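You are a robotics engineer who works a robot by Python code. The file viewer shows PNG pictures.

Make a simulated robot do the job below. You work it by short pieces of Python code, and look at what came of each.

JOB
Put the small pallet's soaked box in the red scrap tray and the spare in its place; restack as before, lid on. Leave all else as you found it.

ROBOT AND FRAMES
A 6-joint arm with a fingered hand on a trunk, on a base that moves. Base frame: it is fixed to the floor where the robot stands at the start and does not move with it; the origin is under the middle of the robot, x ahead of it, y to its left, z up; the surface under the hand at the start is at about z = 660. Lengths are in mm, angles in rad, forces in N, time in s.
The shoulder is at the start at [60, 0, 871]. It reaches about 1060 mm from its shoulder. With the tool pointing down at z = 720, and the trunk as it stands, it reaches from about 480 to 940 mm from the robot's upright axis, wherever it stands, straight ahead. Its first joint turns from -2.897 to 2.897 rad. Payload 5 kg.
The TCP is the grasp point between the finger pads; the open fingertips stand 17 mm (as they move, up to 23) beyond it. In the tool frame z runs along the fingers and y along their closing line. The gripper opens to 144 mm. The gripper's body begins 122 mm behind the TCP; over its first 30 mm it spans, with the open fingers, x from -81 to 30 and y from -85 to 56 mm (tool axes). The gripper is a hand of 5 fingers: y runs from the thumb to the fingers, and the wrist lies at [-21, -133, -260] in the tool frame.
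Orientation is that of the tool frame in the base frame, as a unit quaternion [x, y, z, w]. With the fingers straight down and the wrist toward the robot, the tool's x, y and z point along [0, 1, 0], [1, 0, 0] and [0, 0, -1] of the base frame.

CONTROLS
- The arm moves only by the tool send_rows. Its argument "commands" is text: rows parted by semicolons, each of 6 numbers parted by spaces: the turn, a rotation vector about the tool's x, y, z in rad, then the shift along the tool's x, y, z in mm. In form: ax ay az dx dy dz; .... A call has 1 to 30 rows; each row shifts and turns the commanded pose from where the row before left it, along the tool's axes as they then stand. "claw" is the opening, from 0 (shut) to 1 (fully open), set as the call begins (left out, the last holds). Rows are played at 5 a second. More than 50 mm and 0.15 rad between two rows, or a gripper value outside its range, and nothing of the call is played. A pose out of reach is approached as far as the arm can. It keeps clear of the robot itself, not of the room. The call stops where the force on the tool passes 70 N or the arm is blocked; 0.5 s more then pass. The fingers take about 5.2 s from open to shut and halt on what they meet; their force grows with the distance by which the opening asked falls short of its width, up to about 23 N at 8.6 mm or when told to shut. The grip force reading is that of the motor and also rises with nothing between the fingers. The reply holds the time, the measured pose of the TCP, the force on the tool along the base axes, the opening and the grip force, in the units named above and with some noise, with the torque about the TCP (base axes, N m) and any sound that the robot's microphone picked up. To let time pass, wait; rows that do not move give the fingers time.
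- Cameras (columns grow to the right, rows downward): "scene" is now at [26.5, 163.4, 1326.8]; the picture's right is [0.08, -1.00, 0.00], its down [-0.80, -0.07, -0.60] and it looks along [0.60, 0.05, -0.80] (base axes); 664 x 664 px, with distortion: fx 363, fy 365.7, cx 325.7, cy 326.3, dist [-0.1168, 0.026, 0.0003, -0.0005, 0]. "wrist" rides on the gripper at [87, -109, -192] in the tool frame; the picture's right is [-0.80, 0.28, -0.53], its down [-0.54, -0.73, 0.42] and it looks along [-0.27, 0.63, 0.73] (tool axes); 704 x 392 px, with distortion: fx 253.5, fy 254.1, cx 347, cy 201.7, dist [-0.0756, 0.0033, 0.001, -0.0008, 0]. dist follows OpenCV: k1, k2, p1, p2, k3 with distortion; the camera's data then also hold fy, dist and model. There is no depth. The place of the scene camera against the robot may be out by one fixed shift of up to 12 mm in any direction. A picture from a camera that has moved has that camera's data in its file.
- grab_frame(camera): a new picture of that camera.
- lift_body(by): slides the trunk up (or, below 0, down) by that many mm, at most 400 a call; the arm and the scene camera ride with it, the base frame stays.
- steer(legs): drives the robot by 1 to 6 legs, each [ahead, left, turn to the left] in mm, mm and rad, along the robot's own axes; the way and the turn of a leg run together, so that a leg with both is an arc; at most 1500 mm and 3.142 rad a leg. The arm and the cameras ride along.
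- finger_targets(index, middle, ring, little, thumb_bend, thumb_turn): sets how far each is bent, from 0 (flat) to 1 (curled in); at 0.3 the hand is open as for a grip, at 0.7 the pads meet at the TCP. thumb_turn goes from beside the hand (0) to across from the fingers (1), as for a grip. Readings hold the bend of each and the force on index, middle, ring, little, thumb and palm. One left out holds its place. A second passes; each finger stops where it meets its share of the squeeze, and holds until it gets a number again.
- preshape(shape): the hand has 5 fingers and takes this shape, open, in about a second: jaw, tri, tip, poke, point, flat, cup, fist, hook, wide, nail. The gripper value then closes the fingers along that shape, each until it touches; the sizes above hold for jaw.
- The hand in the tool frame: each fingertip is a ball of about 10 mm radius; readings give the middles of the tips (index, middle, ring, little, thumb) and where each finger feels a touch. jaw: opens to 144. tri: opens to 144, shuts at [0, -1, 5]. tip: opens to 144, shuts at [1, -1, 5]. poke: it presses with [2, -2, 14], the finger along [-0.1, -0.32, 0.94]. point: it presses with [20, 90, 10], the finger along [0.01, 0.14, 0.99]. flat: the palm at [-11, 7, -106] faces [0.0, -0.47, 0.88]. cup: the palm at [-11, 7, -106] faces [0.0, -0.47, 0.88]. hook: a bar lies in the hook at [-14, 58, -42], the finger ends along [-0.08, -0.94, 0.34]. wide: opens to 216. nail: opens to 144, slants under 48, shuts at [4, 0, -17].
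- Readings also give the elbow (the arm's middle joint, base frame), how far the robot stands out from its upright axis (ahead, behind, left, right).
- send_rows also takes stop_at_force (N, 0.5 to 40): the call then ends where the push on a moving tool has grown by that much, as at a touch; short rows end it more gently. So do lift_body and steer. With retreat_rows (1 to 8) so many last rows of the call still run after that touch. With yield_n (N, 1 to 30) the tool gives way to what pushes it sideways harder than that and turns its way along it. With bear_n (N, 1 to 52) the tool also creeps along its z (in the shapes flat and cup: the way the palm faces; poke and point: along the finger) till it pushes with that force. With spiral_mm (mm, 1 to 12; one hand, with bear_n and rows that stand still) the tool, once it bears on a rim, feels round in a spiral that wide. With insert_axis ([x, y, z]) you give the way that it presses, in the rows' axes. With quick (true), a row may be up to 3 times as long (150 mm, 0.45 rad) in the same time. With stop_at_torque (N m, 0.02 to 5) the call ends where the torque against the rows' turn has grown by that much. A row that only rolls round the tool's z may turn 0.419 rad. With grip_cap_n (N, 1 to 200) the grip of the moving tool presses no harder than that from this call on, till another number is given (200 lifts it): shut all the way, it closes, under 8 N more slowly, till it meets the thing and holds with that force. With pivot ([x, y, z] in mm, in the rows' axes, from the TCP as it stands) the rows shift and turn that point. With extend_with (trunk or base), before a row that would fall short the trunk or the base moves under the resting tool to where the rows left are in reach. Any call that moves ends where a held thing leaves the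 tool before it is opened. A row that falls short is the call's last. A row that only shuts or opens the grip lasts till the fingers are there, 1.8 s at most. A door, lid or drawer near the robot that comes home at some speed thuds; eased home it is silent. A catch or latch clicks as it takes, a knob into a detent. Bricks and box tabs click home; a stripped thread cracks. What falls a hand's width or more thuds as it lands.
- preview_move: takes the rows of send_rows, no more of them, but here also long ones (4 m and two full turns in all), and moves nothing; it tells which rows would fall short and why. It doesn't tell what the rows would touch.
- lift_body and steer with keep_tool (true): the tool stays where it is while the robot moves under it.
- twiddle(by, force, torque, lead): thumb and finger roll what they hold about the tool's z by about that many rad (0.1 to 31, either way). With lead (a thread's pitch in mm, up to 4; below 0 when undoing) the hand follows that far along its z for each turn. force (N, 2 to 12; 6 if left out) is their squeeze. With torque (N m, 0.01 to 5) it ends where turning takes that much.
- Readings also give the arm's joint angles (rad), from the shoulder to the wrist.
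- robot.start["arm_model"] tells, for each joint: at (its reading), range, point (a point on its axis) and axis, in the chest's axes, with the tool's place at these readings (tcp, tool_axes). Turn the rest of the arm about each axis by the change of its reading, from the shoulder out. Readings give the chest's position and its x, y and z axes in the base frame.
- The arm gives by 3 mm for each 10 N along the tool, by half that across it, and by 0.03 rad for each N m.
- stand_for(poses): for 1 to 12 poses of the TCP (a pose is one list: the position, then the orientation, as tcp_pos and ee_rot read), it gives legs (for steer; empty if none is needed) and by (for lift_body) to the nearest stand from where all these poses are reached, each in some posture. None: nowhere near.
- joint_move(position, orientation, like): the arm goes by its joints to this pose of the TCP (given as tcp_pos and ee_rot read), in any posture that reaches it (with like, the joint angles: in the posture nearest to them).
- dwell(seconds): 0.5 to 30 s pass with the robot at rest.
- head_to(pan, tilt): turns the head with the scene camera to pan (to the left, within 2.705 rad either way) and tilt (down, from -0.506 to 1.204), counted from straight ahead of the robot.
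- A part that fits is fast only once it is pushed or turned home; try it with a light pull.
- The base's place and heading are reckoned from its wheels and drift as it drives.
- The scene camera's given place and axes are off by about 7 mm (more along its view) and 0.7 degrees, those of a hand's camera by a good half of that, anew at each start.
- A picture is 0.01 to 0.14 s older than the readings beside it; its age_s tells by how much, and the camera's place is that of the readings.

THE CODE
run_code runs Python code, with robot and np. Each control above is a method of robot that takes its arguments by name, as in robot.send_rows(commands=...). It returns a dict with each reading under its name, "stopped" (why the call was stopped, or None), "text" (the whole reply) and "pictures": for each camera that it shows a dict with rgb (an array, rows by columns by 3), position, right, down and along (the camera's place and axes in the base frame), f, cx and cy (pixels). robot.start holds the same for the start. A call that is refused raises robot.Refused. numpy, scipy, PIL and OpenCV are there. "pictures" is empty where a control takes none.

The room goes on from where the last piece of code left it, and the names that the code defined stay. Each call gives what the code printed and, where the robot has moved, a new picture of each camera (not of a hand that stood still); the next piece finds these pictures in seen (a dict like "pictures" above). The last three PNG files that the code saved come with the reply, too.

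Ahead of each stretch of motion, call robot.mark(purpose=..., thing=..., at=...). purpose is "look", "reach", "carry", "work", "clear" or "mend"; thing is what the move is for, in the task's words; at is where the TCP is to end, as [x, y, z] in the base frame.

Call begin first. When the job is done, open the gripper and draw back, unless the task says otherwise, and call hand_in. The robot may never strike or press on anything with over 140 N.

Request:
begin()

```text
The code runs in /workdir/runs/start0.
time_s: 0.0
tcp_pos: [534.8, -52.7, 848.4]
ee_rot: [0.707, 0.707, -0.001, 0.0]
force: [0.1, -0.1, 0.5]
moment: [0.03, -0.02, 0.0]
finger_gap: 143.6
grip_force: 0.0
shape: jaw
bend: [0.3, 0.3, 0.3, 0.3, 0.3, 0.97]
finger forces: [0.0, 0.1, 0.1, 0.0, 0.1, 0.0]
fingertips: [[8.7, 81.0, 5.7], [-15.4, 82.2, 6.4], [-38.8, 83.1, -0.3], [-60.6, 79.8, -25.7], [-0.1, -83.7, 3.2]]
joint angles: [0.216, -0.239, 0.0, 2.187, 0.07, 0.665, -0.548]
elbow: [15.7, 10.0, 1224.7]
trunk travel left (down, up): [-280.0, 310.0]
robot x, y, heading: [-0.4, -2.6, 0.002]
stands out: [644.0, 319.0, 319.0, 319.0]
chest position: [0.2, 0.3, 870.6]
chest axes: [[1.0, 0.0, -0.0004], [0.0, 1.0, -0.0003], [0.0004, 0.0003, 1.0]]
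head pan, tilt: [0.084, 0.925]
at 0 s; pictures: scene, wrist
```

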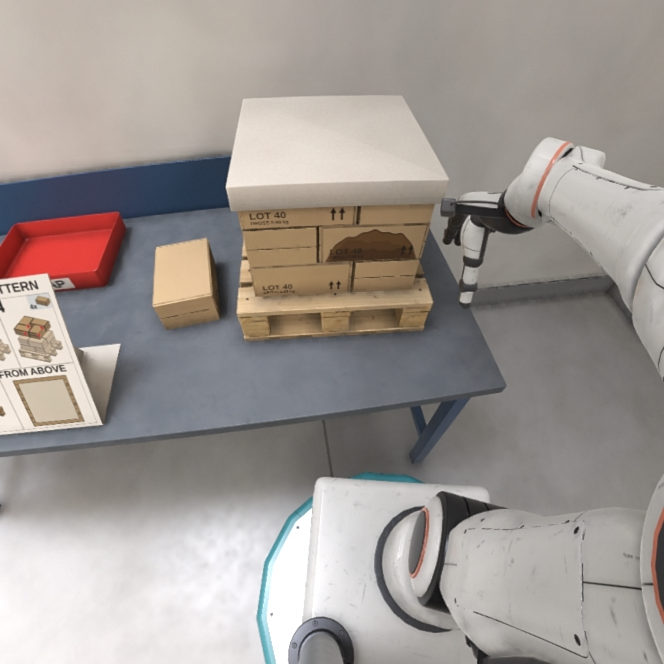

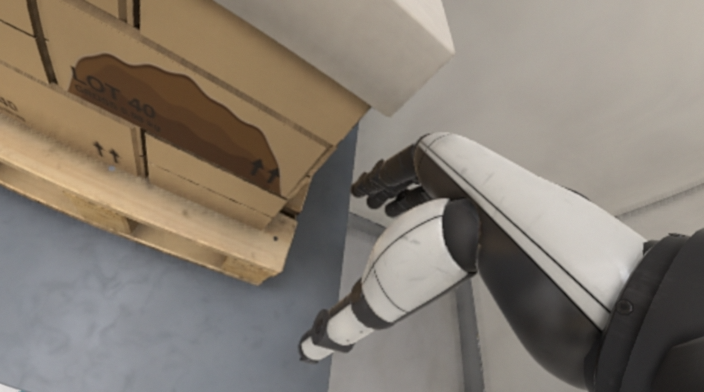

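```python
import cv2, json
from PIL import Image
s=robot.start
for k,v in s.items():
    if k not in('pictures','text'): print(k,v)
for c,p in s['pictures'].items():
    print(c,{k:v for k,v in p.items() if k!='rgb'})
def save(p,name,box=None,sc=1):
    im=p['rgb'] if isinstance(p,dict) else p
    if box: im=im[box[1]:box[3],box[0]:box[2]]
    if sc!=1: im=cv2.resize(im,None,fx=sc,fy=sc,interpolation=cv2.INTER_CUBIC)
    Image.fromarray(im).save(name)
S0=s['pictures']['scene'];W0=s['pictures']['wrist']
save(S0,'a.png',(130,80,490,360),3)
```

```text
stopped None
time_s 0.0
tcp_pos [534.8, -52.7, 848.4]
ee_rot [0.707, 0.707, -0.001, 0.0]
force [0.1, -0.1, 0.5]
moment [0.03, -0.02, 0.0]
finger_gap 143.6
grip_force 0.0
shape jaw
bend [0.3, 0.3, 0.3, 0.3, 0.3, 0.97]
finger forces [0.0, 0.1, 0.1, 0.0, 0.1, 0.0]
fingertips [[8.7, 81.0, 5.7], [-15.4, 82.2, 6.4], [-38.8, 83.1, -0.3], [-60.6, 79.8, -25.7], [-0.1, -83.7, 3.2]]
joint angles [0.216, -0.239, 0.0, 2.187, 0.07, 0.665, -0.548]
elbow [15.7, 10.0, 1224.7]
trunk travel left (down, up) [-280.0, 310.0]
robot x, y, heading [-0.4, -2.6, 0.002]
stands out [644.0, 319.0, 319.0, 319.0]
chest position [0.2, 0.3, 870.6]
chest axes [[1.0, 0.0, -0.0004], [0.0, 1.0, -0.0003], [0.0004, 0.0003, 1.0]]
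head pan, tilt [0.084, 0.925]
arm_model {'at': [0.2166, -0.23841, 0.0, 2.1862, 0.06981, 0.66445, -0.54838], 'range': [[-2.86234, 2.86234], [-1.46608, 2.05949], [0.0, 0.0], [0.03491, 2.56563], [-2.86234, 2.86234], [-2.86234, 2.86234], [-3.00197, 3.00197]], 'point': [[59.7, -0.2, -171.4], [59.6, -0.2, 0.3], [35.1, 5.1, 103.4], [15.0, 9.5, 353.2], [148.3, -19.9, 341.3], [401.7, -75.6, 238.7], [443.8, -75.6, 182.8]], 'axis': [[0.0004, 0.0003, -1.0], [0.215, 0.9766, 0.0004], [0.0, 0.0, 0.0], [0.215, 0.9766, 0.0004], [0.9082, -0.1998, -0.3678], [0.6616, 0.7389, -0.1275], [0.6021, 0.0, -0.7984]], 'slides': [False, False, False, False, False, False, False], 'tcp': [535.1, -54.3, -21.4], 'tool_axes': [[0.0001, 1.0, 0.0001], [1.0, -0.0001, 0.0004], [0.0004, 0.0001, -1.0]]}
scene {'position': array([  26.5,  163.4, 1326.8]), 'right': array([ 8.450e-02, -9.964e-01,  2.000e-04]), 'down': array([-0.7963, -0.0677, -0.6011]), 'along': array([ 0.599 ,  0.0506, -0.7992]), 'f': 363.0, 'cx': 325.7, 'cy': 326.3, 'fy': 365.7, 'dist': array([-0.1168,  0.026 ,  0.0003, -0.0005,  0.    ]), 'model': 'radial', 'age_s': 0.046}
wrist {'position': array([ 427.7,   33.5, 1041.5]), 'right': array([ 0.2822, -0.7958,  0.5358]), 'down': array([-0.7272, -0.5417, -0.4216]), 'along': array([ 0.6257, -0.2706, -0.7315]), 'f': 253.5, 'cx': 347.0, 'cy': 201.7, 'fy': 254.1, 'dist': array([-0.0756,  0.0033,  0.001 , -0.0008,  0.    ]), 'model': 'radial', 'age_s': 0.036}
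at 0 s; pictures: a.png
```

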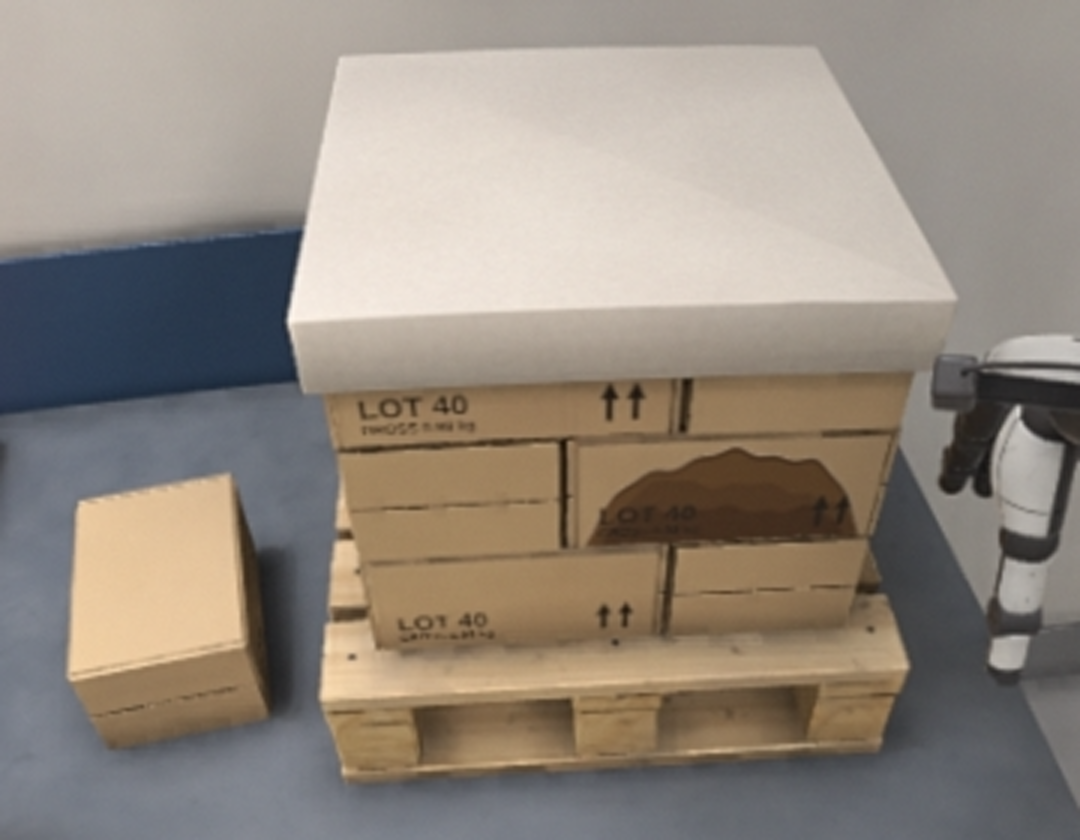

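```python
robot.mark(purpose="look",thing="pattern card and table",at=s['tcp_pos'])
r=robot.head_to(pan=0.75,tilt=0.85)
print(r['text'])
S1=robot.grab_frame(camera='scene')['pictures']['scene']
save(S1,'a.png',None,2)
```

```text
time_s: 1.4
tcp_pos: [534.8, -52.7, 848.4]
ee_rot: [0.707, 0.707, -0.001, 0.0]
force: [0.0, 0.2, -0.4]
moment: [-0.07, 0.0, 0.0]
finger_gap: 143.6
grip_force: 0.1
shape: jaw
bend: [0.3, 0.3, 0.3, 0.3, 0.3, 0.97]
finger forces: [0.0, 0.0, 0.1, 0.1, 0.1, 0.0]
fingertips: [[8.7, 81.0, 5.7], [-15.4, 82.2, 6.4], [-38.8, 83.1, -0.3], [-60.6, 79.8, -25.7], [-0.1, -83.7, 3.2]]
joint angles: [0.216, -0.239, 0.0, 2.187, 0.07, 0.665, -0.548]
elbow: [15.7, 10.0, 1224.7]
trunk travel left (down, up): [-280.0, 310.0]
robot x, y, heading: [-0.4, -2.6, 0.002]
stands out: [644.0, 319.0, 319.0, 319.0]
chest position: [0.2, 0.3, 870.6]
chest axes: [[1.0, 0.0, -0.0004], [0.0, 1.0, -0.0003], [0.0004, 0.0003, 1.0]]
head pan, tilt: [0.752, 0.85]
at 1 s; pictures: scene, wrist, a.png
```

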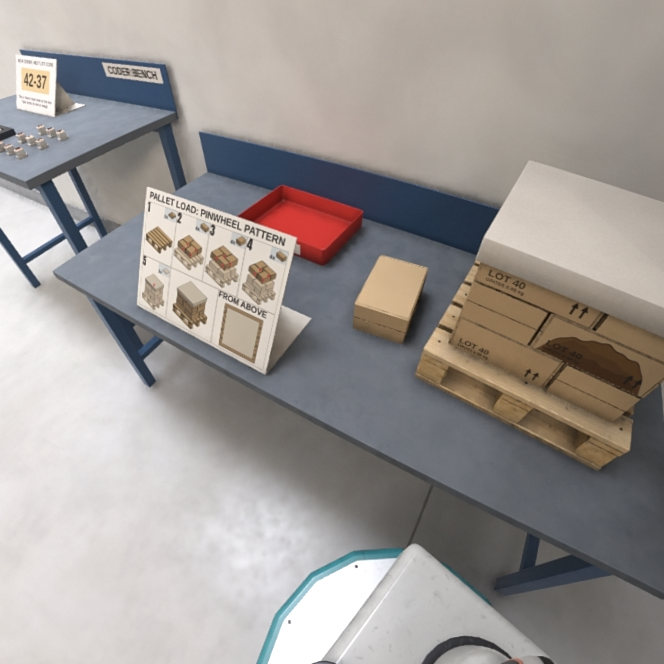

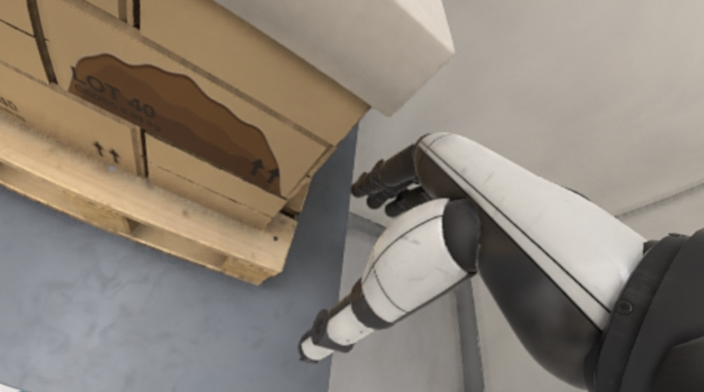

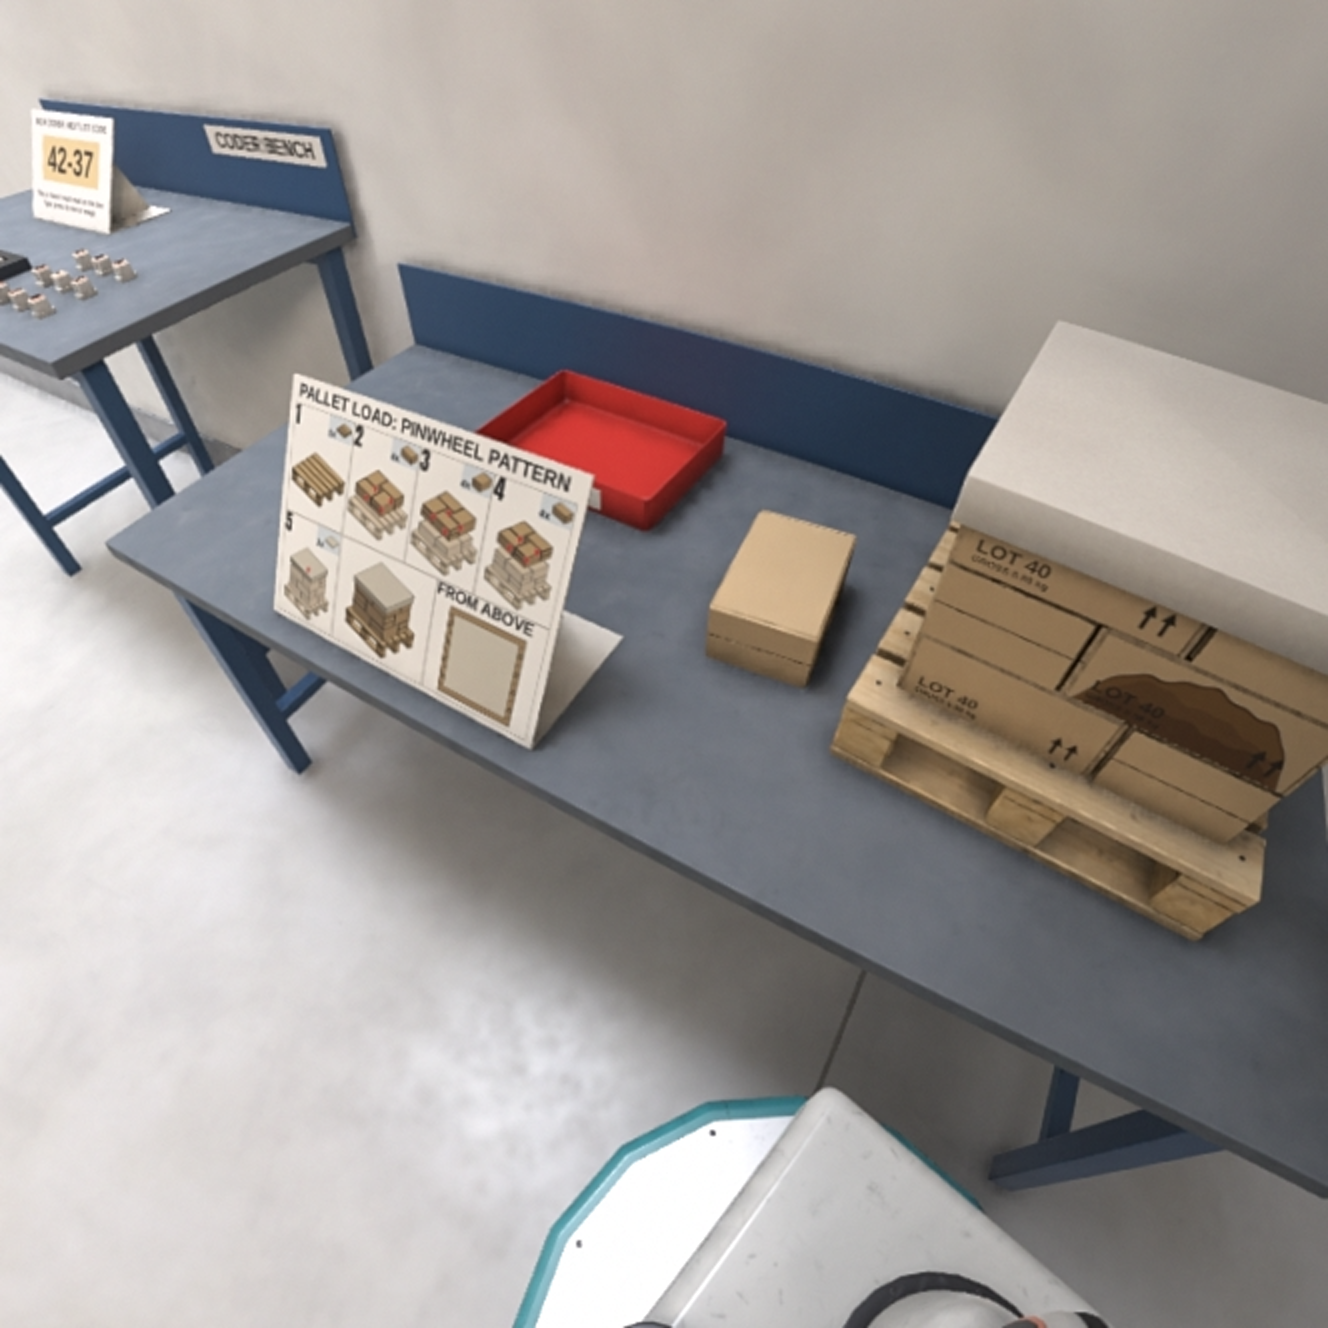

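```python
def grab(cam,n=4):
    ps=[robot.grab_frame(camera=cam)['pictures'][cam] for i in range(n)]
    p=dict(ps[-1]); p['rgb']=np.mean([q['rgb'].astype(float) for q in ps],0).round().astype(np.uint8)
    return p
def Kof(p): return np.array([[p['f'],0,p['cx']],[0,p['fy'],p['cy']],[0,0,1.]])
def Rof(p):
    R=np.array([p['right'],p['down'],p['along']]); u,_,v=np.linalg.svd(R); return u@v
def ray(p,uv):
    x=cv2.undistortPointsIter(np.array([[uv]],float),Kof(p),np.array(p['dist'],float),None,None,(3,100,1e-9))[0,0]
    d=Rof(p).T@np.array([x[0],x[1],1]); return np.array(p['position']),d/np.linalg.norm(d)
def onz(p,uv,z):
    o,d=ray(p,uv); return o+d*(z-o[2])/d[2]
def proj(p,P):
    P=np.atleast_2d(np.array(P,float)); c=(P-p['position'])@Rof(p).T
    return cv2.projectPoints(c,np.zeros(3),np.zeros(3),Kof(p),np.array(p['dist'],float))[0][:,0]
def tri(*obs):
    A=np.zeros((3,3));b=np.zeros(3);rs=[ray(p,uv) for p,uv in obs]
    for o,d in rs:
        M=np.eye(3)-np.outer(d,d);A+=M;b+=M@o
    X=np.linalg.solve(A,b)
    return X.round(1),[round(float(np.linalg.norm(np.cross(X-o,d))),1) for o,d in rs]
np.set_printoptions(suppress=True,precision=3,linewidth=150)
def zoom(p,name,box,sc,pts=None,lines=None):
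    im=p['rgb'][box[1]:box[3],box[0]:box[2]]
    im=cv2.resize(im,None,fx=sc,fy=sc,interpolation=cv2.INTER_CUBIC).copy()
    f=lambda u,v:(int(round((u-box[0]+.5)*sc-.5)),int(round((v-box[1]+.5)*sc-.5)))
    st=20 if sc<5 else 10
    for u in range((box[0]//st+1)*st,box[2],st):
        x=f(u,0)[0];cv2.line(im,(x,0),(x,8),(255,0,0),1);cv2.putText(im,str(u),(x-12,20),0,.4,(255,0,0),1)
    for v in range((box[1]//st+1)*st,box[3],st):
        y=f(0,v)[1];cv2.line(im,(0,y),(8,y),(255,0,0),1);cv2.putText(im,str(v),(10,y+4),0,.4,(255,0,0),1)
    if pts is not None:
        for q in proj(p,pts): cv2.circle(im,f(*q),3,(0,255,0),1)
    if lines is not None:
        for a,b in lines:
            PP=np.linspace(a,b,12)
            cc=(PP-p['position'])@Rof(p).T
            ok=(cc[:,2]>10)&(np.hypot(cc[:,0],cc[:,1])<2.2*cc[:,2])
            q=proj(p,PP)
            for i in range(11):
                if ok[i] and ok[i+1]: cv2.line(im,f(*q[i]),f(*q[i+1]),(0,255,0),1,cv2.LINE_AA)
    Image.fromarray(im).save(name)
S1=grab('scene',6);W1=grab('wrist',6)
zoom(S1,'a.png',(125,175,325,385),6)
zoom(S1,'b.png',(340,150,664,480),4)
zoom(W1,'c.png',(0,0,480,300),3)
print(S1['position'])
```

```text
[   7.5  218.7 1333.5]
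at 1 s; pictures: a.png, b.png, c.png
```

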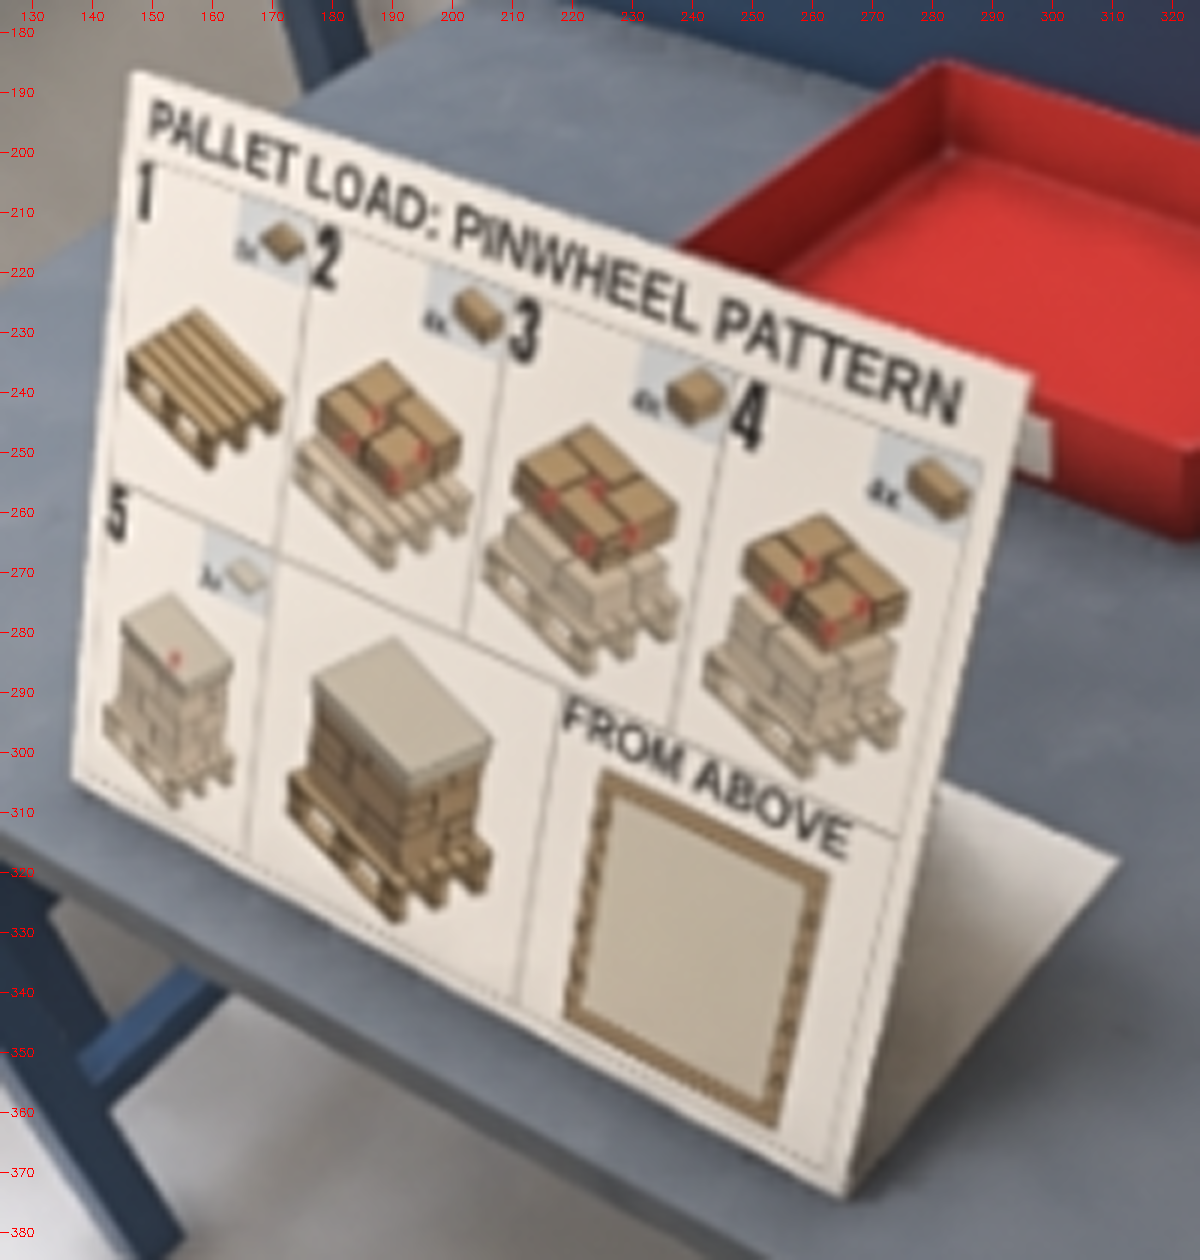

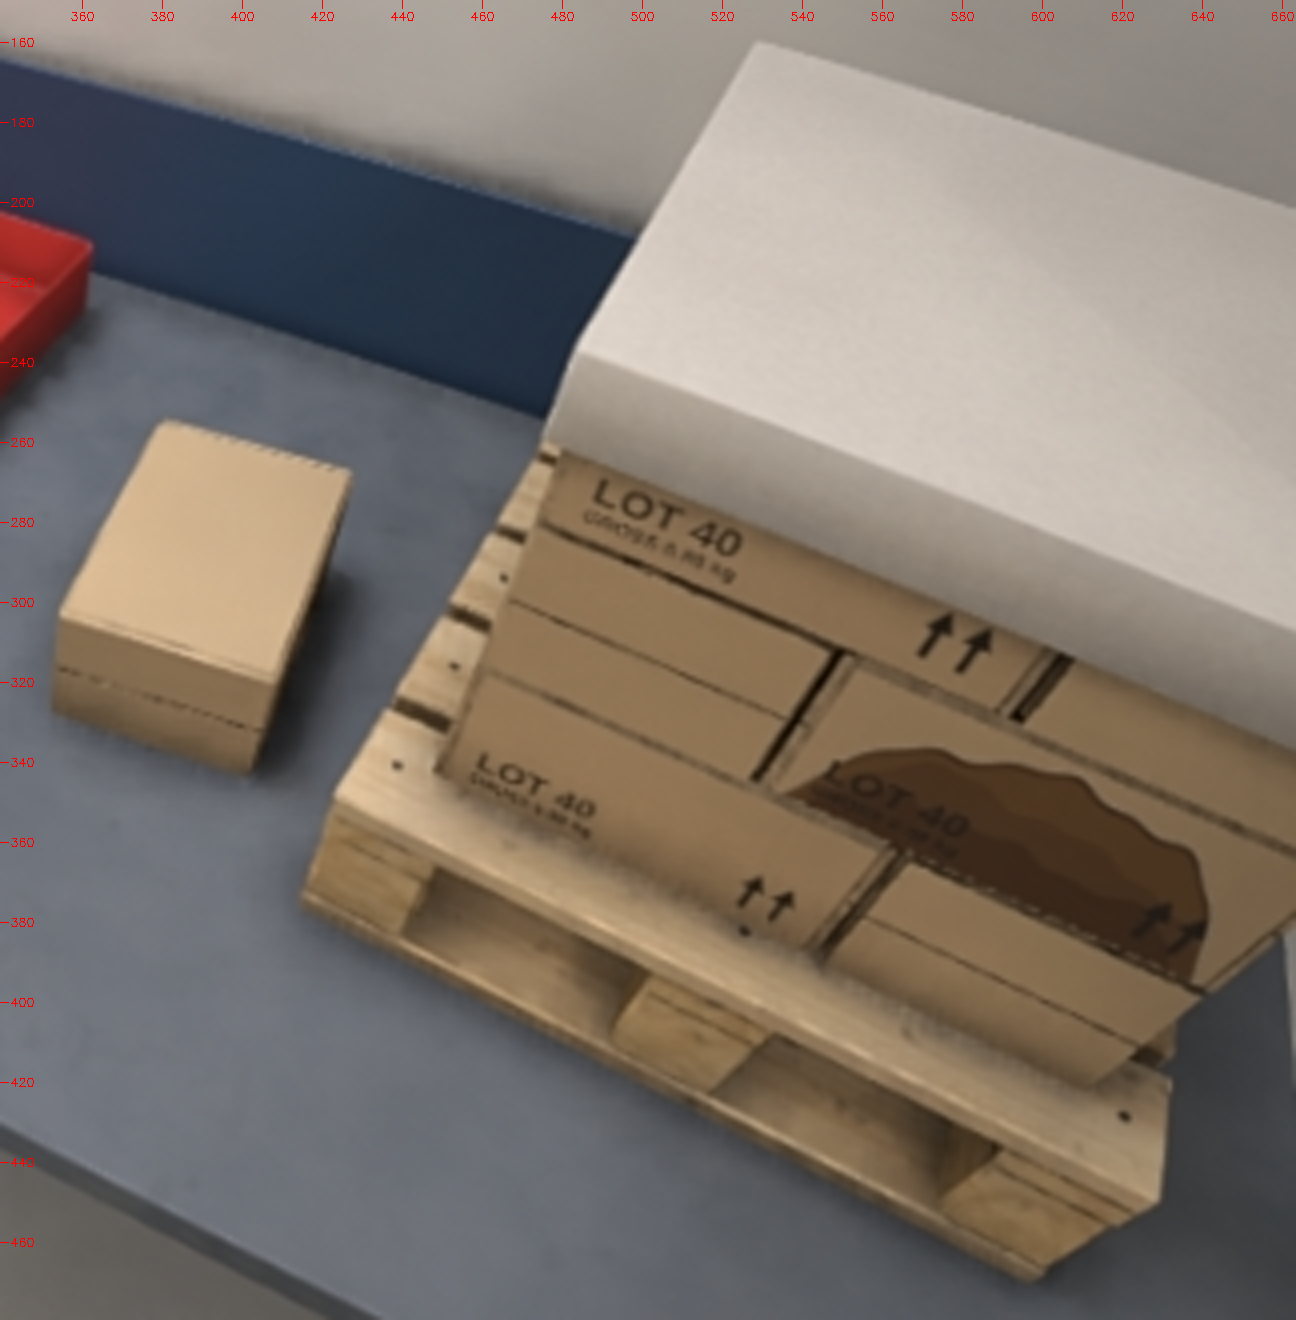

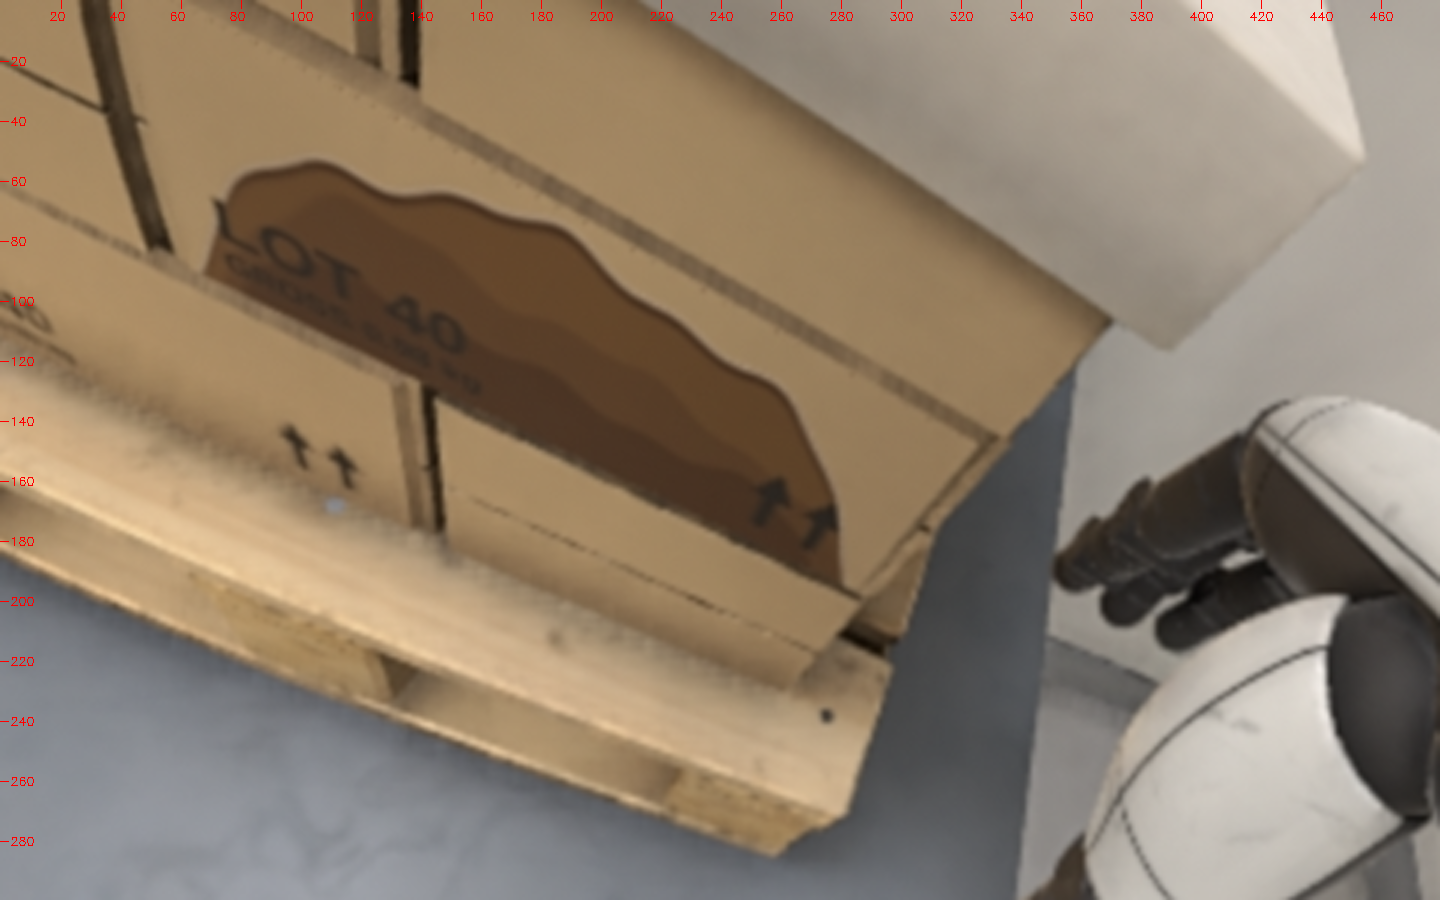

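```python
def Z(box,sc): return lambda x,y:(box[0]+(x+.5)/sc-.5,box[1]+(y+.5)/sc-.5)
a=Z((130,80),3);w=Z((0,0),3);b=Z((340,150),4)
print('lid FR top',tri((S0,a(957,299)),(W1,w(1366,158))))
print('lid FR bot',tri((S0,a(937,368)),(W1,w(1168,351))))
print('pal FR top',tri((S0,a(908,667)),(W1,w(848,815)),(S1,b(1160,1200))))
print('pal FR bot',tri((S0,a(880,750)),(W1,w(778,857)),(S1,b(1037,1282))))
print('nail R',tri((S0,a(870,629)),(W1,w(826,715)),(S1,b(1124,1115))))
print('nail M',tri((S0,a(615,641)),(W1,w(336,506)),(S1,b(744,931))))
print('stack BR',tri((S0,a(848,624)),(W1,w(793,688)),(S1,b(1095,1083))))
print('L1 top R',tri((S0,a(868,539)),(W1,w(862,598)),(S1,b(1205,993))))
print('L2 top R',tri((S0,a(895,432)),(W1,w(1003,438))))
print('L1 top gap',tri((S0,a(672,546)),(W1,w(428,388)),(S1,b(900,852))))
print('L2 top gap3',tri((S0,a(685,433)),(W1,w(409,86)),(S1,b(1016,720))))
print('lid FL top',tri((S0,a(288,322)),(S1,b(577,348))))
print('lid BL top',tri((S0,a(339,57)),(S1,b(757,41))))
for z in (950,960,970):
    print(z,[onz(S0,a(*q),z)[:2].round() for q in [(288,322),(957,299),(817,45),(339,57)]])
print('pal bottom',[onz(S0,a(*q),660)[:2].round() for q in [(343,781),(880,750)]],[onz(S1,b(*q),660)[:2].round() for q in [(301,903),(1037,1282)]])
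print('spare bottom',[onz(S0,a(*q),660)[:2].round() for q in [(108,748),(270,719)]],[onz(S1,b(*q),660)[:2].round() for q in [(53,710),(251,774)]])
for z in (725,730,735,740):
  print('spare top',z,[onz(S0,a(*q),z)[:2].round() for q in [(69,678),(247,645),(231,474),(78,502)]],[onz(S1,b(*q),z)[:2].round() for q in [(59,612),(275,678),(353,471),(163,420)]])
print('table',[onz(S0,q,660)[:2].round() for q in [(506,386),(0,451),(430,230),(125,218),(230,207)]],[onz(S1,q,660)[:2].round() for q in [(53,272),(207,172),(660,592),(475,254)]])
print('card',[onz(S1,q,660)[:2].round() for q in [(137,304),(266,374),(311,318)]])
print('tray top',[onz(S1,q,700)[:2].round() for q in [(282,185),(363,210),(324,250)]],'bot',[onz(S1,q,660)[:2].round() for q in [(323,265),(361,227)]])
```

```text
lid FR top (array([ 575.2,    3.1, 1012.6]), [5.4, 5.4])
lid FR bot (array([665.4, -19.7, 911.2]), [4.0, 4.0])
pal FR top (array([528.5, -20.1, 762.9]), [4.8, 7.3, 2.7])
pal FR bot (array([529.5, -20.8, 665.8]), [4.3, 6.4, 2.3])
nail R (array([560.3,   4.4, 762.6]), [4.8, 7.1, 2.7])
nail M (array([540.5, 184.5, 751.4]), [5.6, 6.9, 1.3])
stack BR (array([562.7,  20.9, 765.1]), [3.9, 7.4, 3.6])
L1 top R (array([562.9,  22. , 843.9]), [4.6, 7.1, 2.5])
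L2 top R (array([602.1,  12.7, 897.1]), [5.7, 5.7])
L1 top gap (array([551.4, 151. , 835.1]), [4.3, 6.4, 2.0])
L2 top gap3 (array([550.9, 149.6, 926.2]), [3.3, 4.7, 1.6])
lid FL top (array([ 481.6,  347.8, 1036. ]), [0.9, 0.9])
lid BL top (array([ 808.5,  401.7, 1036.9]), [2.2, 2.2])
950 [array([619., 403.]), array([685., -22.]), array([1117.,   45.]), array([1051.,  475.])]
960 [array([603., 397.]), array([667., -17.]), array([1088.,   48.]), array([1024.,  467.])]
970 [array([587., 390.]), array([650., -12.]), array([1059.,   51.]), array([997., 459.])]
pal bottom [array([473., 385.]), array([536., -18.])] [array([470., 379.]), array([534., -20.])]
spare bottom [array([487., 578.]), array([525., 456.])] [array([484., 572.]), array([526., 453.])]
spare top 725 [array([502., 590.]), array([544., 464.]), array([736., 534.]), array([693., 659.])] [array([499., 585.]), array([543., 461.]), array([732., 528.]), array([688., 652.])]
spare top 730 [array([498., 587.]), array([540., 461.]), array([730., 531.]), array([688., 655.])] [array([495., 582.]), array([539., 459.]), array([726., 525.]), array([682., 648.])]
spare top 735 [array([494., 583.]), array([535., 459.]), array([725., 528.]), array([682., 650.])] [array([491., 579.]), array([534., 457.]), array([721., 523.]), array([677., 644.])]
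spare top 740 [array([490., 580.]), array([531., 456.]), array([719., 524.]), array([676., 646.])] [array([487., 576.]), array([530., 455.]), array([715., 520.]), array([671., 641.])]
table [array([ 403., -186.]), array([166., 823.]), array([902., -70.]), array([894., 869.]), array([963., 543.])] [array([  28., 1386.]), array([ 721., 1560.]), array([ 395., -168.]), array([969., 488.])]
card [array([ 150., 1050.]), array([247., 624.]), array([435., 669.])]
tray top [array([ 800., 1177.]), array([867., 855.]), array([622., 800.])] bot [array([607., 790.]), array([834., 833.])]
at 1 s; pictures: none, as the robot has not moved
```

```python
from scipy.optimize import least_squares
from scipy.spatial.transform import Rotation as Rot, Slerp
def corr(p,c):
    # c: rotvec (cam axes), shift (cam axes)
    R=Rof(p); R2=Rot.from_rotvec(c[:3]).as_matrix()@R
    q=dict(p); q['right'],q['down'],q['along']=R2; q['position']=np.array(p['position'])+R.T@c[3:6]; return q
names=['x','y','th','L','Wd','H','g','ph','pw','pv','lw','lh','lu','lv','tz']
x0=np.array([530,350,0.155,200,130,85,5,95,400,35,360,45,0,0,660.])
def model(x):
    d=dict(zip(names,x)); th=d['th']; ev=np.array([np.cos(th),np.sin(th),0]); eu=np.array([np.sin(th),-np.cos(th),0])
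    P=lambda u,v,z: np.array([d['x'],d['y'],0])+eu*u+ev*v+np.array([0,0,z])
    T=d['L']+d['Wd']+d['g']; z0=d['tz']+d['ph']; H=d['H']; zt=z0+3*H+3
    l0=T/2-d['lw']/2; l1=T/2+d['lw']/2; lu,lv=d['lu'],d['lv']
    return dict(lFL=P(l0+lu,l0+lv,zt),lFR=P(l1+lu,l0+lv,zt),lBR=P(l1+lu,l1+lv,zt),lBL=P(l0+lu,l1+lv,zt),lFLb=P(l0+lu,l0+lv,zt-d['lh']),lFRb=P(l1+lu,l0+lv,zt-d['lh']),
      pFL=P(T/2-d['pw']/2,-d['pv'],z0),pFR=P(T/2+d['pw']/2,-d['pv'],z0),pFLb=P(T/2-d['pw']/2,-d['pv'],d['tz']),pFRb=P(T/2+d['pw']/2,-d['pv'],d['tz']),
      s0L=P(0,0,z0),s0R=P(T,0,z0),s1L=P(0,0,z0+H),s1R=P(T,0,z0+H),s2L=P(0,0,z0+2*H),s2R=P(T,0,z0+2*H),
      g0=P(d['L']+d['g']/2,0,z0),g1=P(d['L']+d['g']/2,0,z0+H),g2=P(d['L']+d['g']/2,0,z0+2*H),h1=P(d['Wd']+d['g']/2,0,z0+H),h2=P(d['Wd']+d['g']/2,0,z0+2*H))
obs=[('s',S0,a,dict(lFL=(288,322),lFR=(957,299),lBR=(817,45),lBL=(339,57),lFLb=(303,393),lFRb=(937,368),pFL=(320,700),pFR=(908,667),pFLb=(343,781),pFRb=(880,750),s0L=(376,648),s0R=(848,624),s1L=(359,561),s1R=(868,539),s2L=(339,451),s2R=(895,432),g0=(664,634),g1=(672,546),g2=(685,433),h1=(563,548),h2=(564,441))),
('s',S1,b,dict(lFL=(577,348),lBL=(757,41),lFLb=(541,441),pFL=(334,796),pFLb=(301,903),pFR=(1160,1200),pFRb=(1037,1282),s0L=(435,770),s0R=(1095,1083),s1R=(1205,993),s1L=(480,665),s2L=(535,520),g0=(815,955),g1=(900,852),g2=(1016,720),h1=(757,778),h2=(842,650))),
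('w',W1,w,dict(lFR=(1366,158),lFRb=(1168,351),pFR=(848,815),pFRb=(778,857),s0R=(793,688),s1R=(862,598),s2R=(1008,438),g0=(438,532),g1=(428,388),g2=(409,86),h1=(161,250)))]
def res(x):
    m=model(x[:len(names)]); cs={'s':x[-12:-6],'w':x[-6:]}; r=[]
    for k,p,f,o in obs:
        q=corr(p,cs[k])
        for n,uv in o.items(): r+=list((proj(q,m[n])[0]-f(*uv))/0.7)
    r+=list(cs['s']/np.array([.01,.01,.01,8,8,10]))+list(cs['w']/np.array([.006,.006,.006,3,3,4]))+[(x[14]-660)/4,(x[6]-5)/1]
    return np.array(r)
f=least_squares(res,np.r_[x0,np.zeros(12)],x_scale='jac',loss='soft_l1')
sd=np.sqrt(np.diag(np.linalg.inv(f.jac.T@f.jac)))
for n,v,e in zip(names,f.x,sd): print(n,round(v,3),round(e,3))
print(f.x[-12:],np.sqrt(np.mean(f.fun**2)))
fit0=f.x.copy()
```

```text
x 513.82 4.117
y 338.16 3.856
th 0.146 0.006
L 195.177 1.564
Wd 126.432 1.19
H 84.68 0.734
g 5.0 1.0
ph 96.323 1.741
pw 401.534 3.043
pv 39.539 0.982
lw 346.381 3.025
lh 44.298 1.004
lu 0.393 0.598
lv 4.111 2.697
tz 662.04 3.699
[ 0.003 -0.017 -0.009 -1.74   1.725  7.588  0.01  -0.001  0.003 -1.241 -2.705  1.395] 1.0289026725620762
at 1 s; pictures: none, as the robot has not moved
```

```python
am=s['arm_model']; AX=np.array(am['axis'],float); PT=np.array(am['point']); Q0=np.array(am['at']); RG=np.array(am['range'])
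TCP0=np.array(am['tcp']); TA=np.array(am['tool_axes']).T
act=[0,1,3,4,5,6]
for i in act: AX[i]/=np.linalg.norm(AX[i])
def rod(a,t):
    K=np.array([[0,-a[2],a[1]],[a[2],0,-a[0]],[-a[1],a[0],0]]); return np.eye(3)+np.sin(t)*K+(1-np.cos(t))*K@K
def fk(q,ch):
    R=rod([0,0,1],ch[3]); t=np.array(ch[:3],float); pts=[];axs=[]
    for i in act:
        p=R@PT[i]+t; ax=R@AX[i]; pts.append(p); axs.append(ax)
        Ri=rod(ax,q[i]-Q0[i]); R=Ri@R; t=Ri@(t-p)+p
    return R@TCP0+t,R@TA,np.array(pts),np.array(axs)
def ik(P,Rt,ch,q0,it=80):
    q=np.array(q0,float).copy()
    for k in range(it):
        p,R,pts,axs=fk(q,ch); e=np.r_[(P-p)/300,Rot.from_matrix(Rt@R.T).as_rotvec()]
        if np.linalg.norm(e)<1e-4: break
        J=np.vstack([np.cross(axs,p-pts).T/300,axs.T])
        dq=J.T@np.linalg.solve(J@J.T+1e-3*np.eye(6),e); m=np.abs(dq).max()
        if m>.4: dq*=.4/m
        q[act]+=dq; q=np.clip(q,RG[:,0],RG[:,1])
    return q,np.linalg.norm(e)
def ikall(P,Rt,ch,n=25):
    rs=np.random.RandomState(0); out=[]
    for k in range(n):
        q=Q0.copy(); q[0]=-(np.arctan2(P[1]-ch[1],P[0]-ch[0])-ch[3]); q[1]=.5;q[3]=1.3;q[4:]=rs.uniform(-2.8,2.8,3)
        q,e=ik(np.array(P,float),Rt,ch,q)
        if e<1e-3 and not any(np.abs(q-o).max()<.05 for o in out): out.append(q)
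    return out
cS=fit0[-12:-6];cW=fit0[-6:]
s0,s1=corr(S0,cS),corr(S1,cS)
TZ=662
O=onz(s0,(506,386),TZ); E=onz(s1,(53,272),TZ); tu=(E-O)/np.linalg.norm(E-O); tv=np.array([tu[1],-tu[0],0]); tth=np.arctan2(tv[1],tv[0]); print(O,E,tth)
T2=lambda P:np.array([(P-O)@tu,(P-O)@tv]).round()
TP=lambda u,v,z:O*[1,1,0]+tu*u+tv*v+[0,0,z]
print('robot',T2(np.zeros(3)),'card',[T2(onz(s1,q,TZ)) for q in [(137,304),(266,374),(311,318)]])
for z in (860,880,900,920): print('card top',z,[T2(onz(s1,q,z)) for q in [(147,187),(297,237)]])
print('tray top',[T2(onz(s1,q,715)) for q in [(282,185),(363,210),(324,250)]],'bot',[T2(onz(s1,q,TZ)) for q in [(323,265),(361,227)]])
print('table',[T2(onz(s1,q,TZ)) for q in [(53,272),(207,172),(660,592),(475,254)]],'stack FL',T2(np.array([513.8,338.2,0])))
print('legs floor',[T2(onz(s1,q,0)) for q in [(151,386),(497,585)]],T2(onz(s0,(415,460),0)))
print('other table',[T2(onz(s1,q,TZ)) for q in [(27,181),(175,112)]])
def Rz(t): return rod([0,0,1],t)
def Rdown(yaw): return Rz(yaw)@np.array([[0,1,0],[1,0,0],[0,0,-1.]]).T
def Rside(yaw,tilt,up=True):
    z=np.array([np.cos(tilt),0,-np.sin(tilt)]); y=np.array([np.sin(tilt),0,np.cos(tilt)])*(1 if up else -1)
    return Rz(yaw)@np.array([np.cross(y,z),y,z]).T
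sth=0.146; sv=np.array([np.cos(sth),np.sin(sth),0]); su=np.array([np.sin(sth),-np.cos(sth),0])
SP=lambda u,v,z:np.array([513.8,338.2,0])+su*u+sv*v+[0,0,z]
poses={'lid up':(SP(163,-12,995),Rside(sth,.12)),'lid dn':(SP(163,-12,995),Rside(sth,.12,False)),
'park up':(TP(1470,-40,685),Rside(tth,.12)),'park dn':(TP(1470,-40,685),Rside(tth,.12,False)),
'FR':(SP(263,145,985),Rdown(sth-np.pi/2)),'FRhi':(SP(263,145,1090),Rdown(sth-np.pi/2)),'FL':(SP(97,63,985),Rdown(sth-np.pi/2)),'soak':(SP(160,63,900),Rdown(sth)),
'tray':(TP(1020,530,740),Rdown(tth+np.pi/2)),'tray0':(TP(1020,530,740),Rdown(tth)),'spareL':(np.array([600,550,720]),Rdown(.35+np.pi/2)),'spareR':(np.array([600,550,720]),Rdown(.35-np.pi/2))}
for (u,v,h,z) in [(720,-340,tth,1070)]:
    ch=np.r_[TP(u,v,z),h]; print(ch)
    for n,(P,R) in poses.items():
        print(n,P.round(),[q[act].round(2).tolist() for q in ikall(P,R,ch)])
```

```text
[ 393.84  -192.386  662.   ] [  51.056 1355.627  662.   ] 0.21791853990866805
robot [ 273. -343.] card [array([1242.,   40.]), array([816.,  36.]), array([816., 226.])]
card top 860 [array([1355.,  262.]), array([868., 262.])]
card top 880 [array([1318.,  238.]), array([852., 239.])]
card top 900 [array([1281.,  215.]), array([836., 215.])]
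card top 920 [array([1244.,  191.]), array([820., 192.])]
tray top [array([1199.,  667.]), array([885., 660.]), array([889., 419.])] bot [array([892., 418.]), array([881., 645.])]
table [array([1586.,    0.]), array([1593.,  696.]), array([21., -2.]), array([520., 700.])] stack FL [492. 232.]
legs floor [array([1541.,   50.]), array([49., 58.])] [38. 52.]
other table [array([2280.,  297.]), array([2288., 1179.])]
[ -93.781  437.078 1070.       0.218]
lid up [526. 175. 995.] [[1.07, 0.85, 2.01, 0.09, -2.49, 1.24], [1.07, 0.85, 2.01, 1.28, 2.49, 2.42]]
lid dn [526. 175. 995.] [[0.95, 0.19, 2.14, 1.05, 0.73, 1.09], [0.95, 0.19, 2.14, -1.71, -0.73, -1.68]]
park up [  37. 1234.  685.] []
park dn [  37. 1234.  685.] []
FR [696.  99. 985.] [[0.53, 0.97, 0.68, -1.03, 1.47, 0.82]]
FRhi [ 696.   99. 1090.] []
FL [590. 251. 985.] [[0.34, 0.47, 1.49, -1.07, 1.3, 1.25], [0.34, 0.47, 1.49, 2.79, -1.3, -1.16]]
soak [599. 189. 900.] [[0.75, 0.56, 1.58, 0.55, 0.7, -1.39], [0.75, 0.56, 1.58, -2.23, -0.7, 2.11]]
tray [691. 918. 740.] []
tray0 [691. 918. 740.] [[-0.39, 1.24, 0.79, -0.62, 0.64, 0.55], [-0.39, 1.24, 0.79, 2.85, -0.64, -2.26]]
spareL [600 550 720] [[0.24, 1.16, 1.01, 0.16, 1.55, -2.67], [0.24, 1.16, 1.01, -2.07, -1.55, 1.38]]
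spareR [600 550 720] [[-0.15, 0.91, 1.49, -1.13, 1.11, 1.86], [-0.15, 0.91, 1.49, 2.61, -1.11, -0.68]]
at 1 s; pictures: none, as the robot has not moved
```

```python
D=np.radians
poses={'lid':(SP(103,-8,993),Rside(sth,.23,False)),'lidhi':(SP(103,-8,1080),Rside(sth,.23,False)),
'park':(TP(1483,-12,685),Rside(tth+D(12),.23,False)),'parkhi':(TP(1483,-12,1000),Rside(tth+D(12),.23,False)),
'FL':(SP(123,63,975),Rdown(sth-np.pi-D(12))),'FLhi':(SP(123,63,1050),Rdown(sth-np.pi-D(12))),
'FLn':(SP(150,63,990),Rdown(sth)),
'FR':(SP(263,110,980),Rdown(sth-np.pi/2)),'FRhi':(SP(263,110,1040),Rdown(sth-np.pi/2)),'soak':(SP(160,63,900),Rdown(sth)),'soakT':(SP(220,63,900),Rdown(sth-np.pi+D(25))),
'tray0':(TP(1020,520,740),Rdown(tth)),'spareR':(np.array([600,550,720]),Rdown(.35-np.pi/2))}
for (u,v,h,z) in [(780,-300,tth,1120),(850,-300,tth,1120)]:
    ch=np.r_[TP(u,v,z),h]; print(u,v,ch)
    for n,(P,R) in poses.items():
        print(' ',n,P.round(),[q[act].round(2).tolist() for q in ikall(P,R,ch,15)])
zoom(S0,'a.png',(420,130,620,320),6)
zoom(W1,'b.png',(280,110,704,392),3)
```

```text
780 -300 [ -67.699  504.307 1120.       0.218]
  lid [521. 235. 993.] [[0.98, 0.22, 2.17, 0.96, 0.68, 1.12], [0.98, 0.22, 2.17, -1.83, -0.68, -1.67]]
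  lidhi [ 521.  235. 1080.] [[0.98, 0.07, 2.1, 0.68, 0.82, 1.39], [0.98, 0.07, 2.1, -2.04, -0.82, -1.32]]
  park [  62. 1253.  685.] [[-1.56, 1.43, 0.91, 2.48, -1.03, 2.28], [-1.56, 1.43, 0.91, -1.22, 1.03, -1.41]]
  parkhi [  62. 1253. 1000.] [[-1.56, 0.84, 1.17, 2.73, -1.3, 2.07], [-1.56, 0.84, 1.17, -1.14, 1.3, -1.8]]
  FL [594. 226. 975.] []
  FLhi [ 594.  226. 1050.] []
  FLn [598. 199. 990.] [[0.86, 0.54, 1.51, 0.47, 0.85, -1.45], [0.86, 0.54, 1.51, -2.23, -0.85, 2.14]]
  FR [661.  94. 980.] [[0.65, 0.85, 1.02, -0.96, 1.16, 0.96], [0.65, 0.85, 1.02, 2.81, -1.16, -1.55]]
  FRhi [ 661.   94. 1040.] [[0.65, 0.82, 0.93, -0.96, 1.28, 0.84]]
  soak [599. 189. 900.] [[0.87, 0.68, 1.53, 0.64, 0.73, -1.6], [0.87, 0.67, 1.53, -2.12, -0.73, 1.91]]
  soakT [608. 130. 900.] []
  tray0 [681. 916. 740.] [[-0.34, 1.1, 1.2, -0.84, 0.34, 0.91], [-0.34, 1.1, 1.2, 2.48, -0.34, -2.06]]
  spareR [600 550 720] [[-0.05, 0.93, 1.63, -1.23, 0.94, 2.03], [-0.05, 0.93, 1.63, 2.41, -0.94, -0.61]]
850 -300 [ -82.833  572.651 1120.       0.218]
  lid [521. 235. 993.] [[1.06, 0.36, 1.98, 0.84, 0.78, 1.14], [1.06, 0.36, 1.98, -1.9, -0.78, -1.59]]
  lidhi [ 521.  235. 1080.] [[1.06, 0.22, 1.91, 0.62, 0.91, 1.35], [1.06, 0.22, 1.91, -2.04, -0.91, -1.31]]
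  park [  62. 1253.  685.] [[-1.56, 1.25, 1.3, 2.27, -0.9, 2.49], [-1.56, 1.25, 1.3, -1.35, 0.9, -1.12]]
  parkhi [  62. 1253. 1000.] [[-1.56, 0.64, 1.51, 2.63, -1.18, 2.14], [-1.56, 0.64, 1.51, -1.16, 1.18, -1.64]]
  FL [594. 226. 975.] []
  FLhi [ 594.  226. 1050.] []
  FLn [598. 199. 990.] [[0.93, 0.7, 1.25, 0.39, 0.99, -1.48], [0.93, 0.7, 1.25, -2.23, -0.99, 2.19]]
  FR [661.  94. 980.] [[0.73, 1.06, 0.65, -0.92, 1.27, 0.75]]
  FRhi [ 661.   94. 1040.] [[0.73, 1.08, 0.47, -0.95, 1.44, 0.59]]
  soak [599. 189. 900.] [[0.94, 0.82, 1.27, 0.52, 0.86, -1.58], [0.94, 0.82, 1.27, -2.17, -0.86, 2.01]]
  soakT [608. 130. 900.] []
  tray0 [681. 916. 740.] [[-0.23, 1.05, 1.3, -0.8, 0.24, 0.86], [-0.23, 1.05, 1.3, 2.46, -0.24, -2.16]]
  spareR [600 550 720] [[0.07, 0.93, 1.63, -1.28, 0.87, 2.0], [0.07, 0.93, 1.63, 2.32, -0.87, -0.69]]
at 1 s; pictures: a.png, b.png
```

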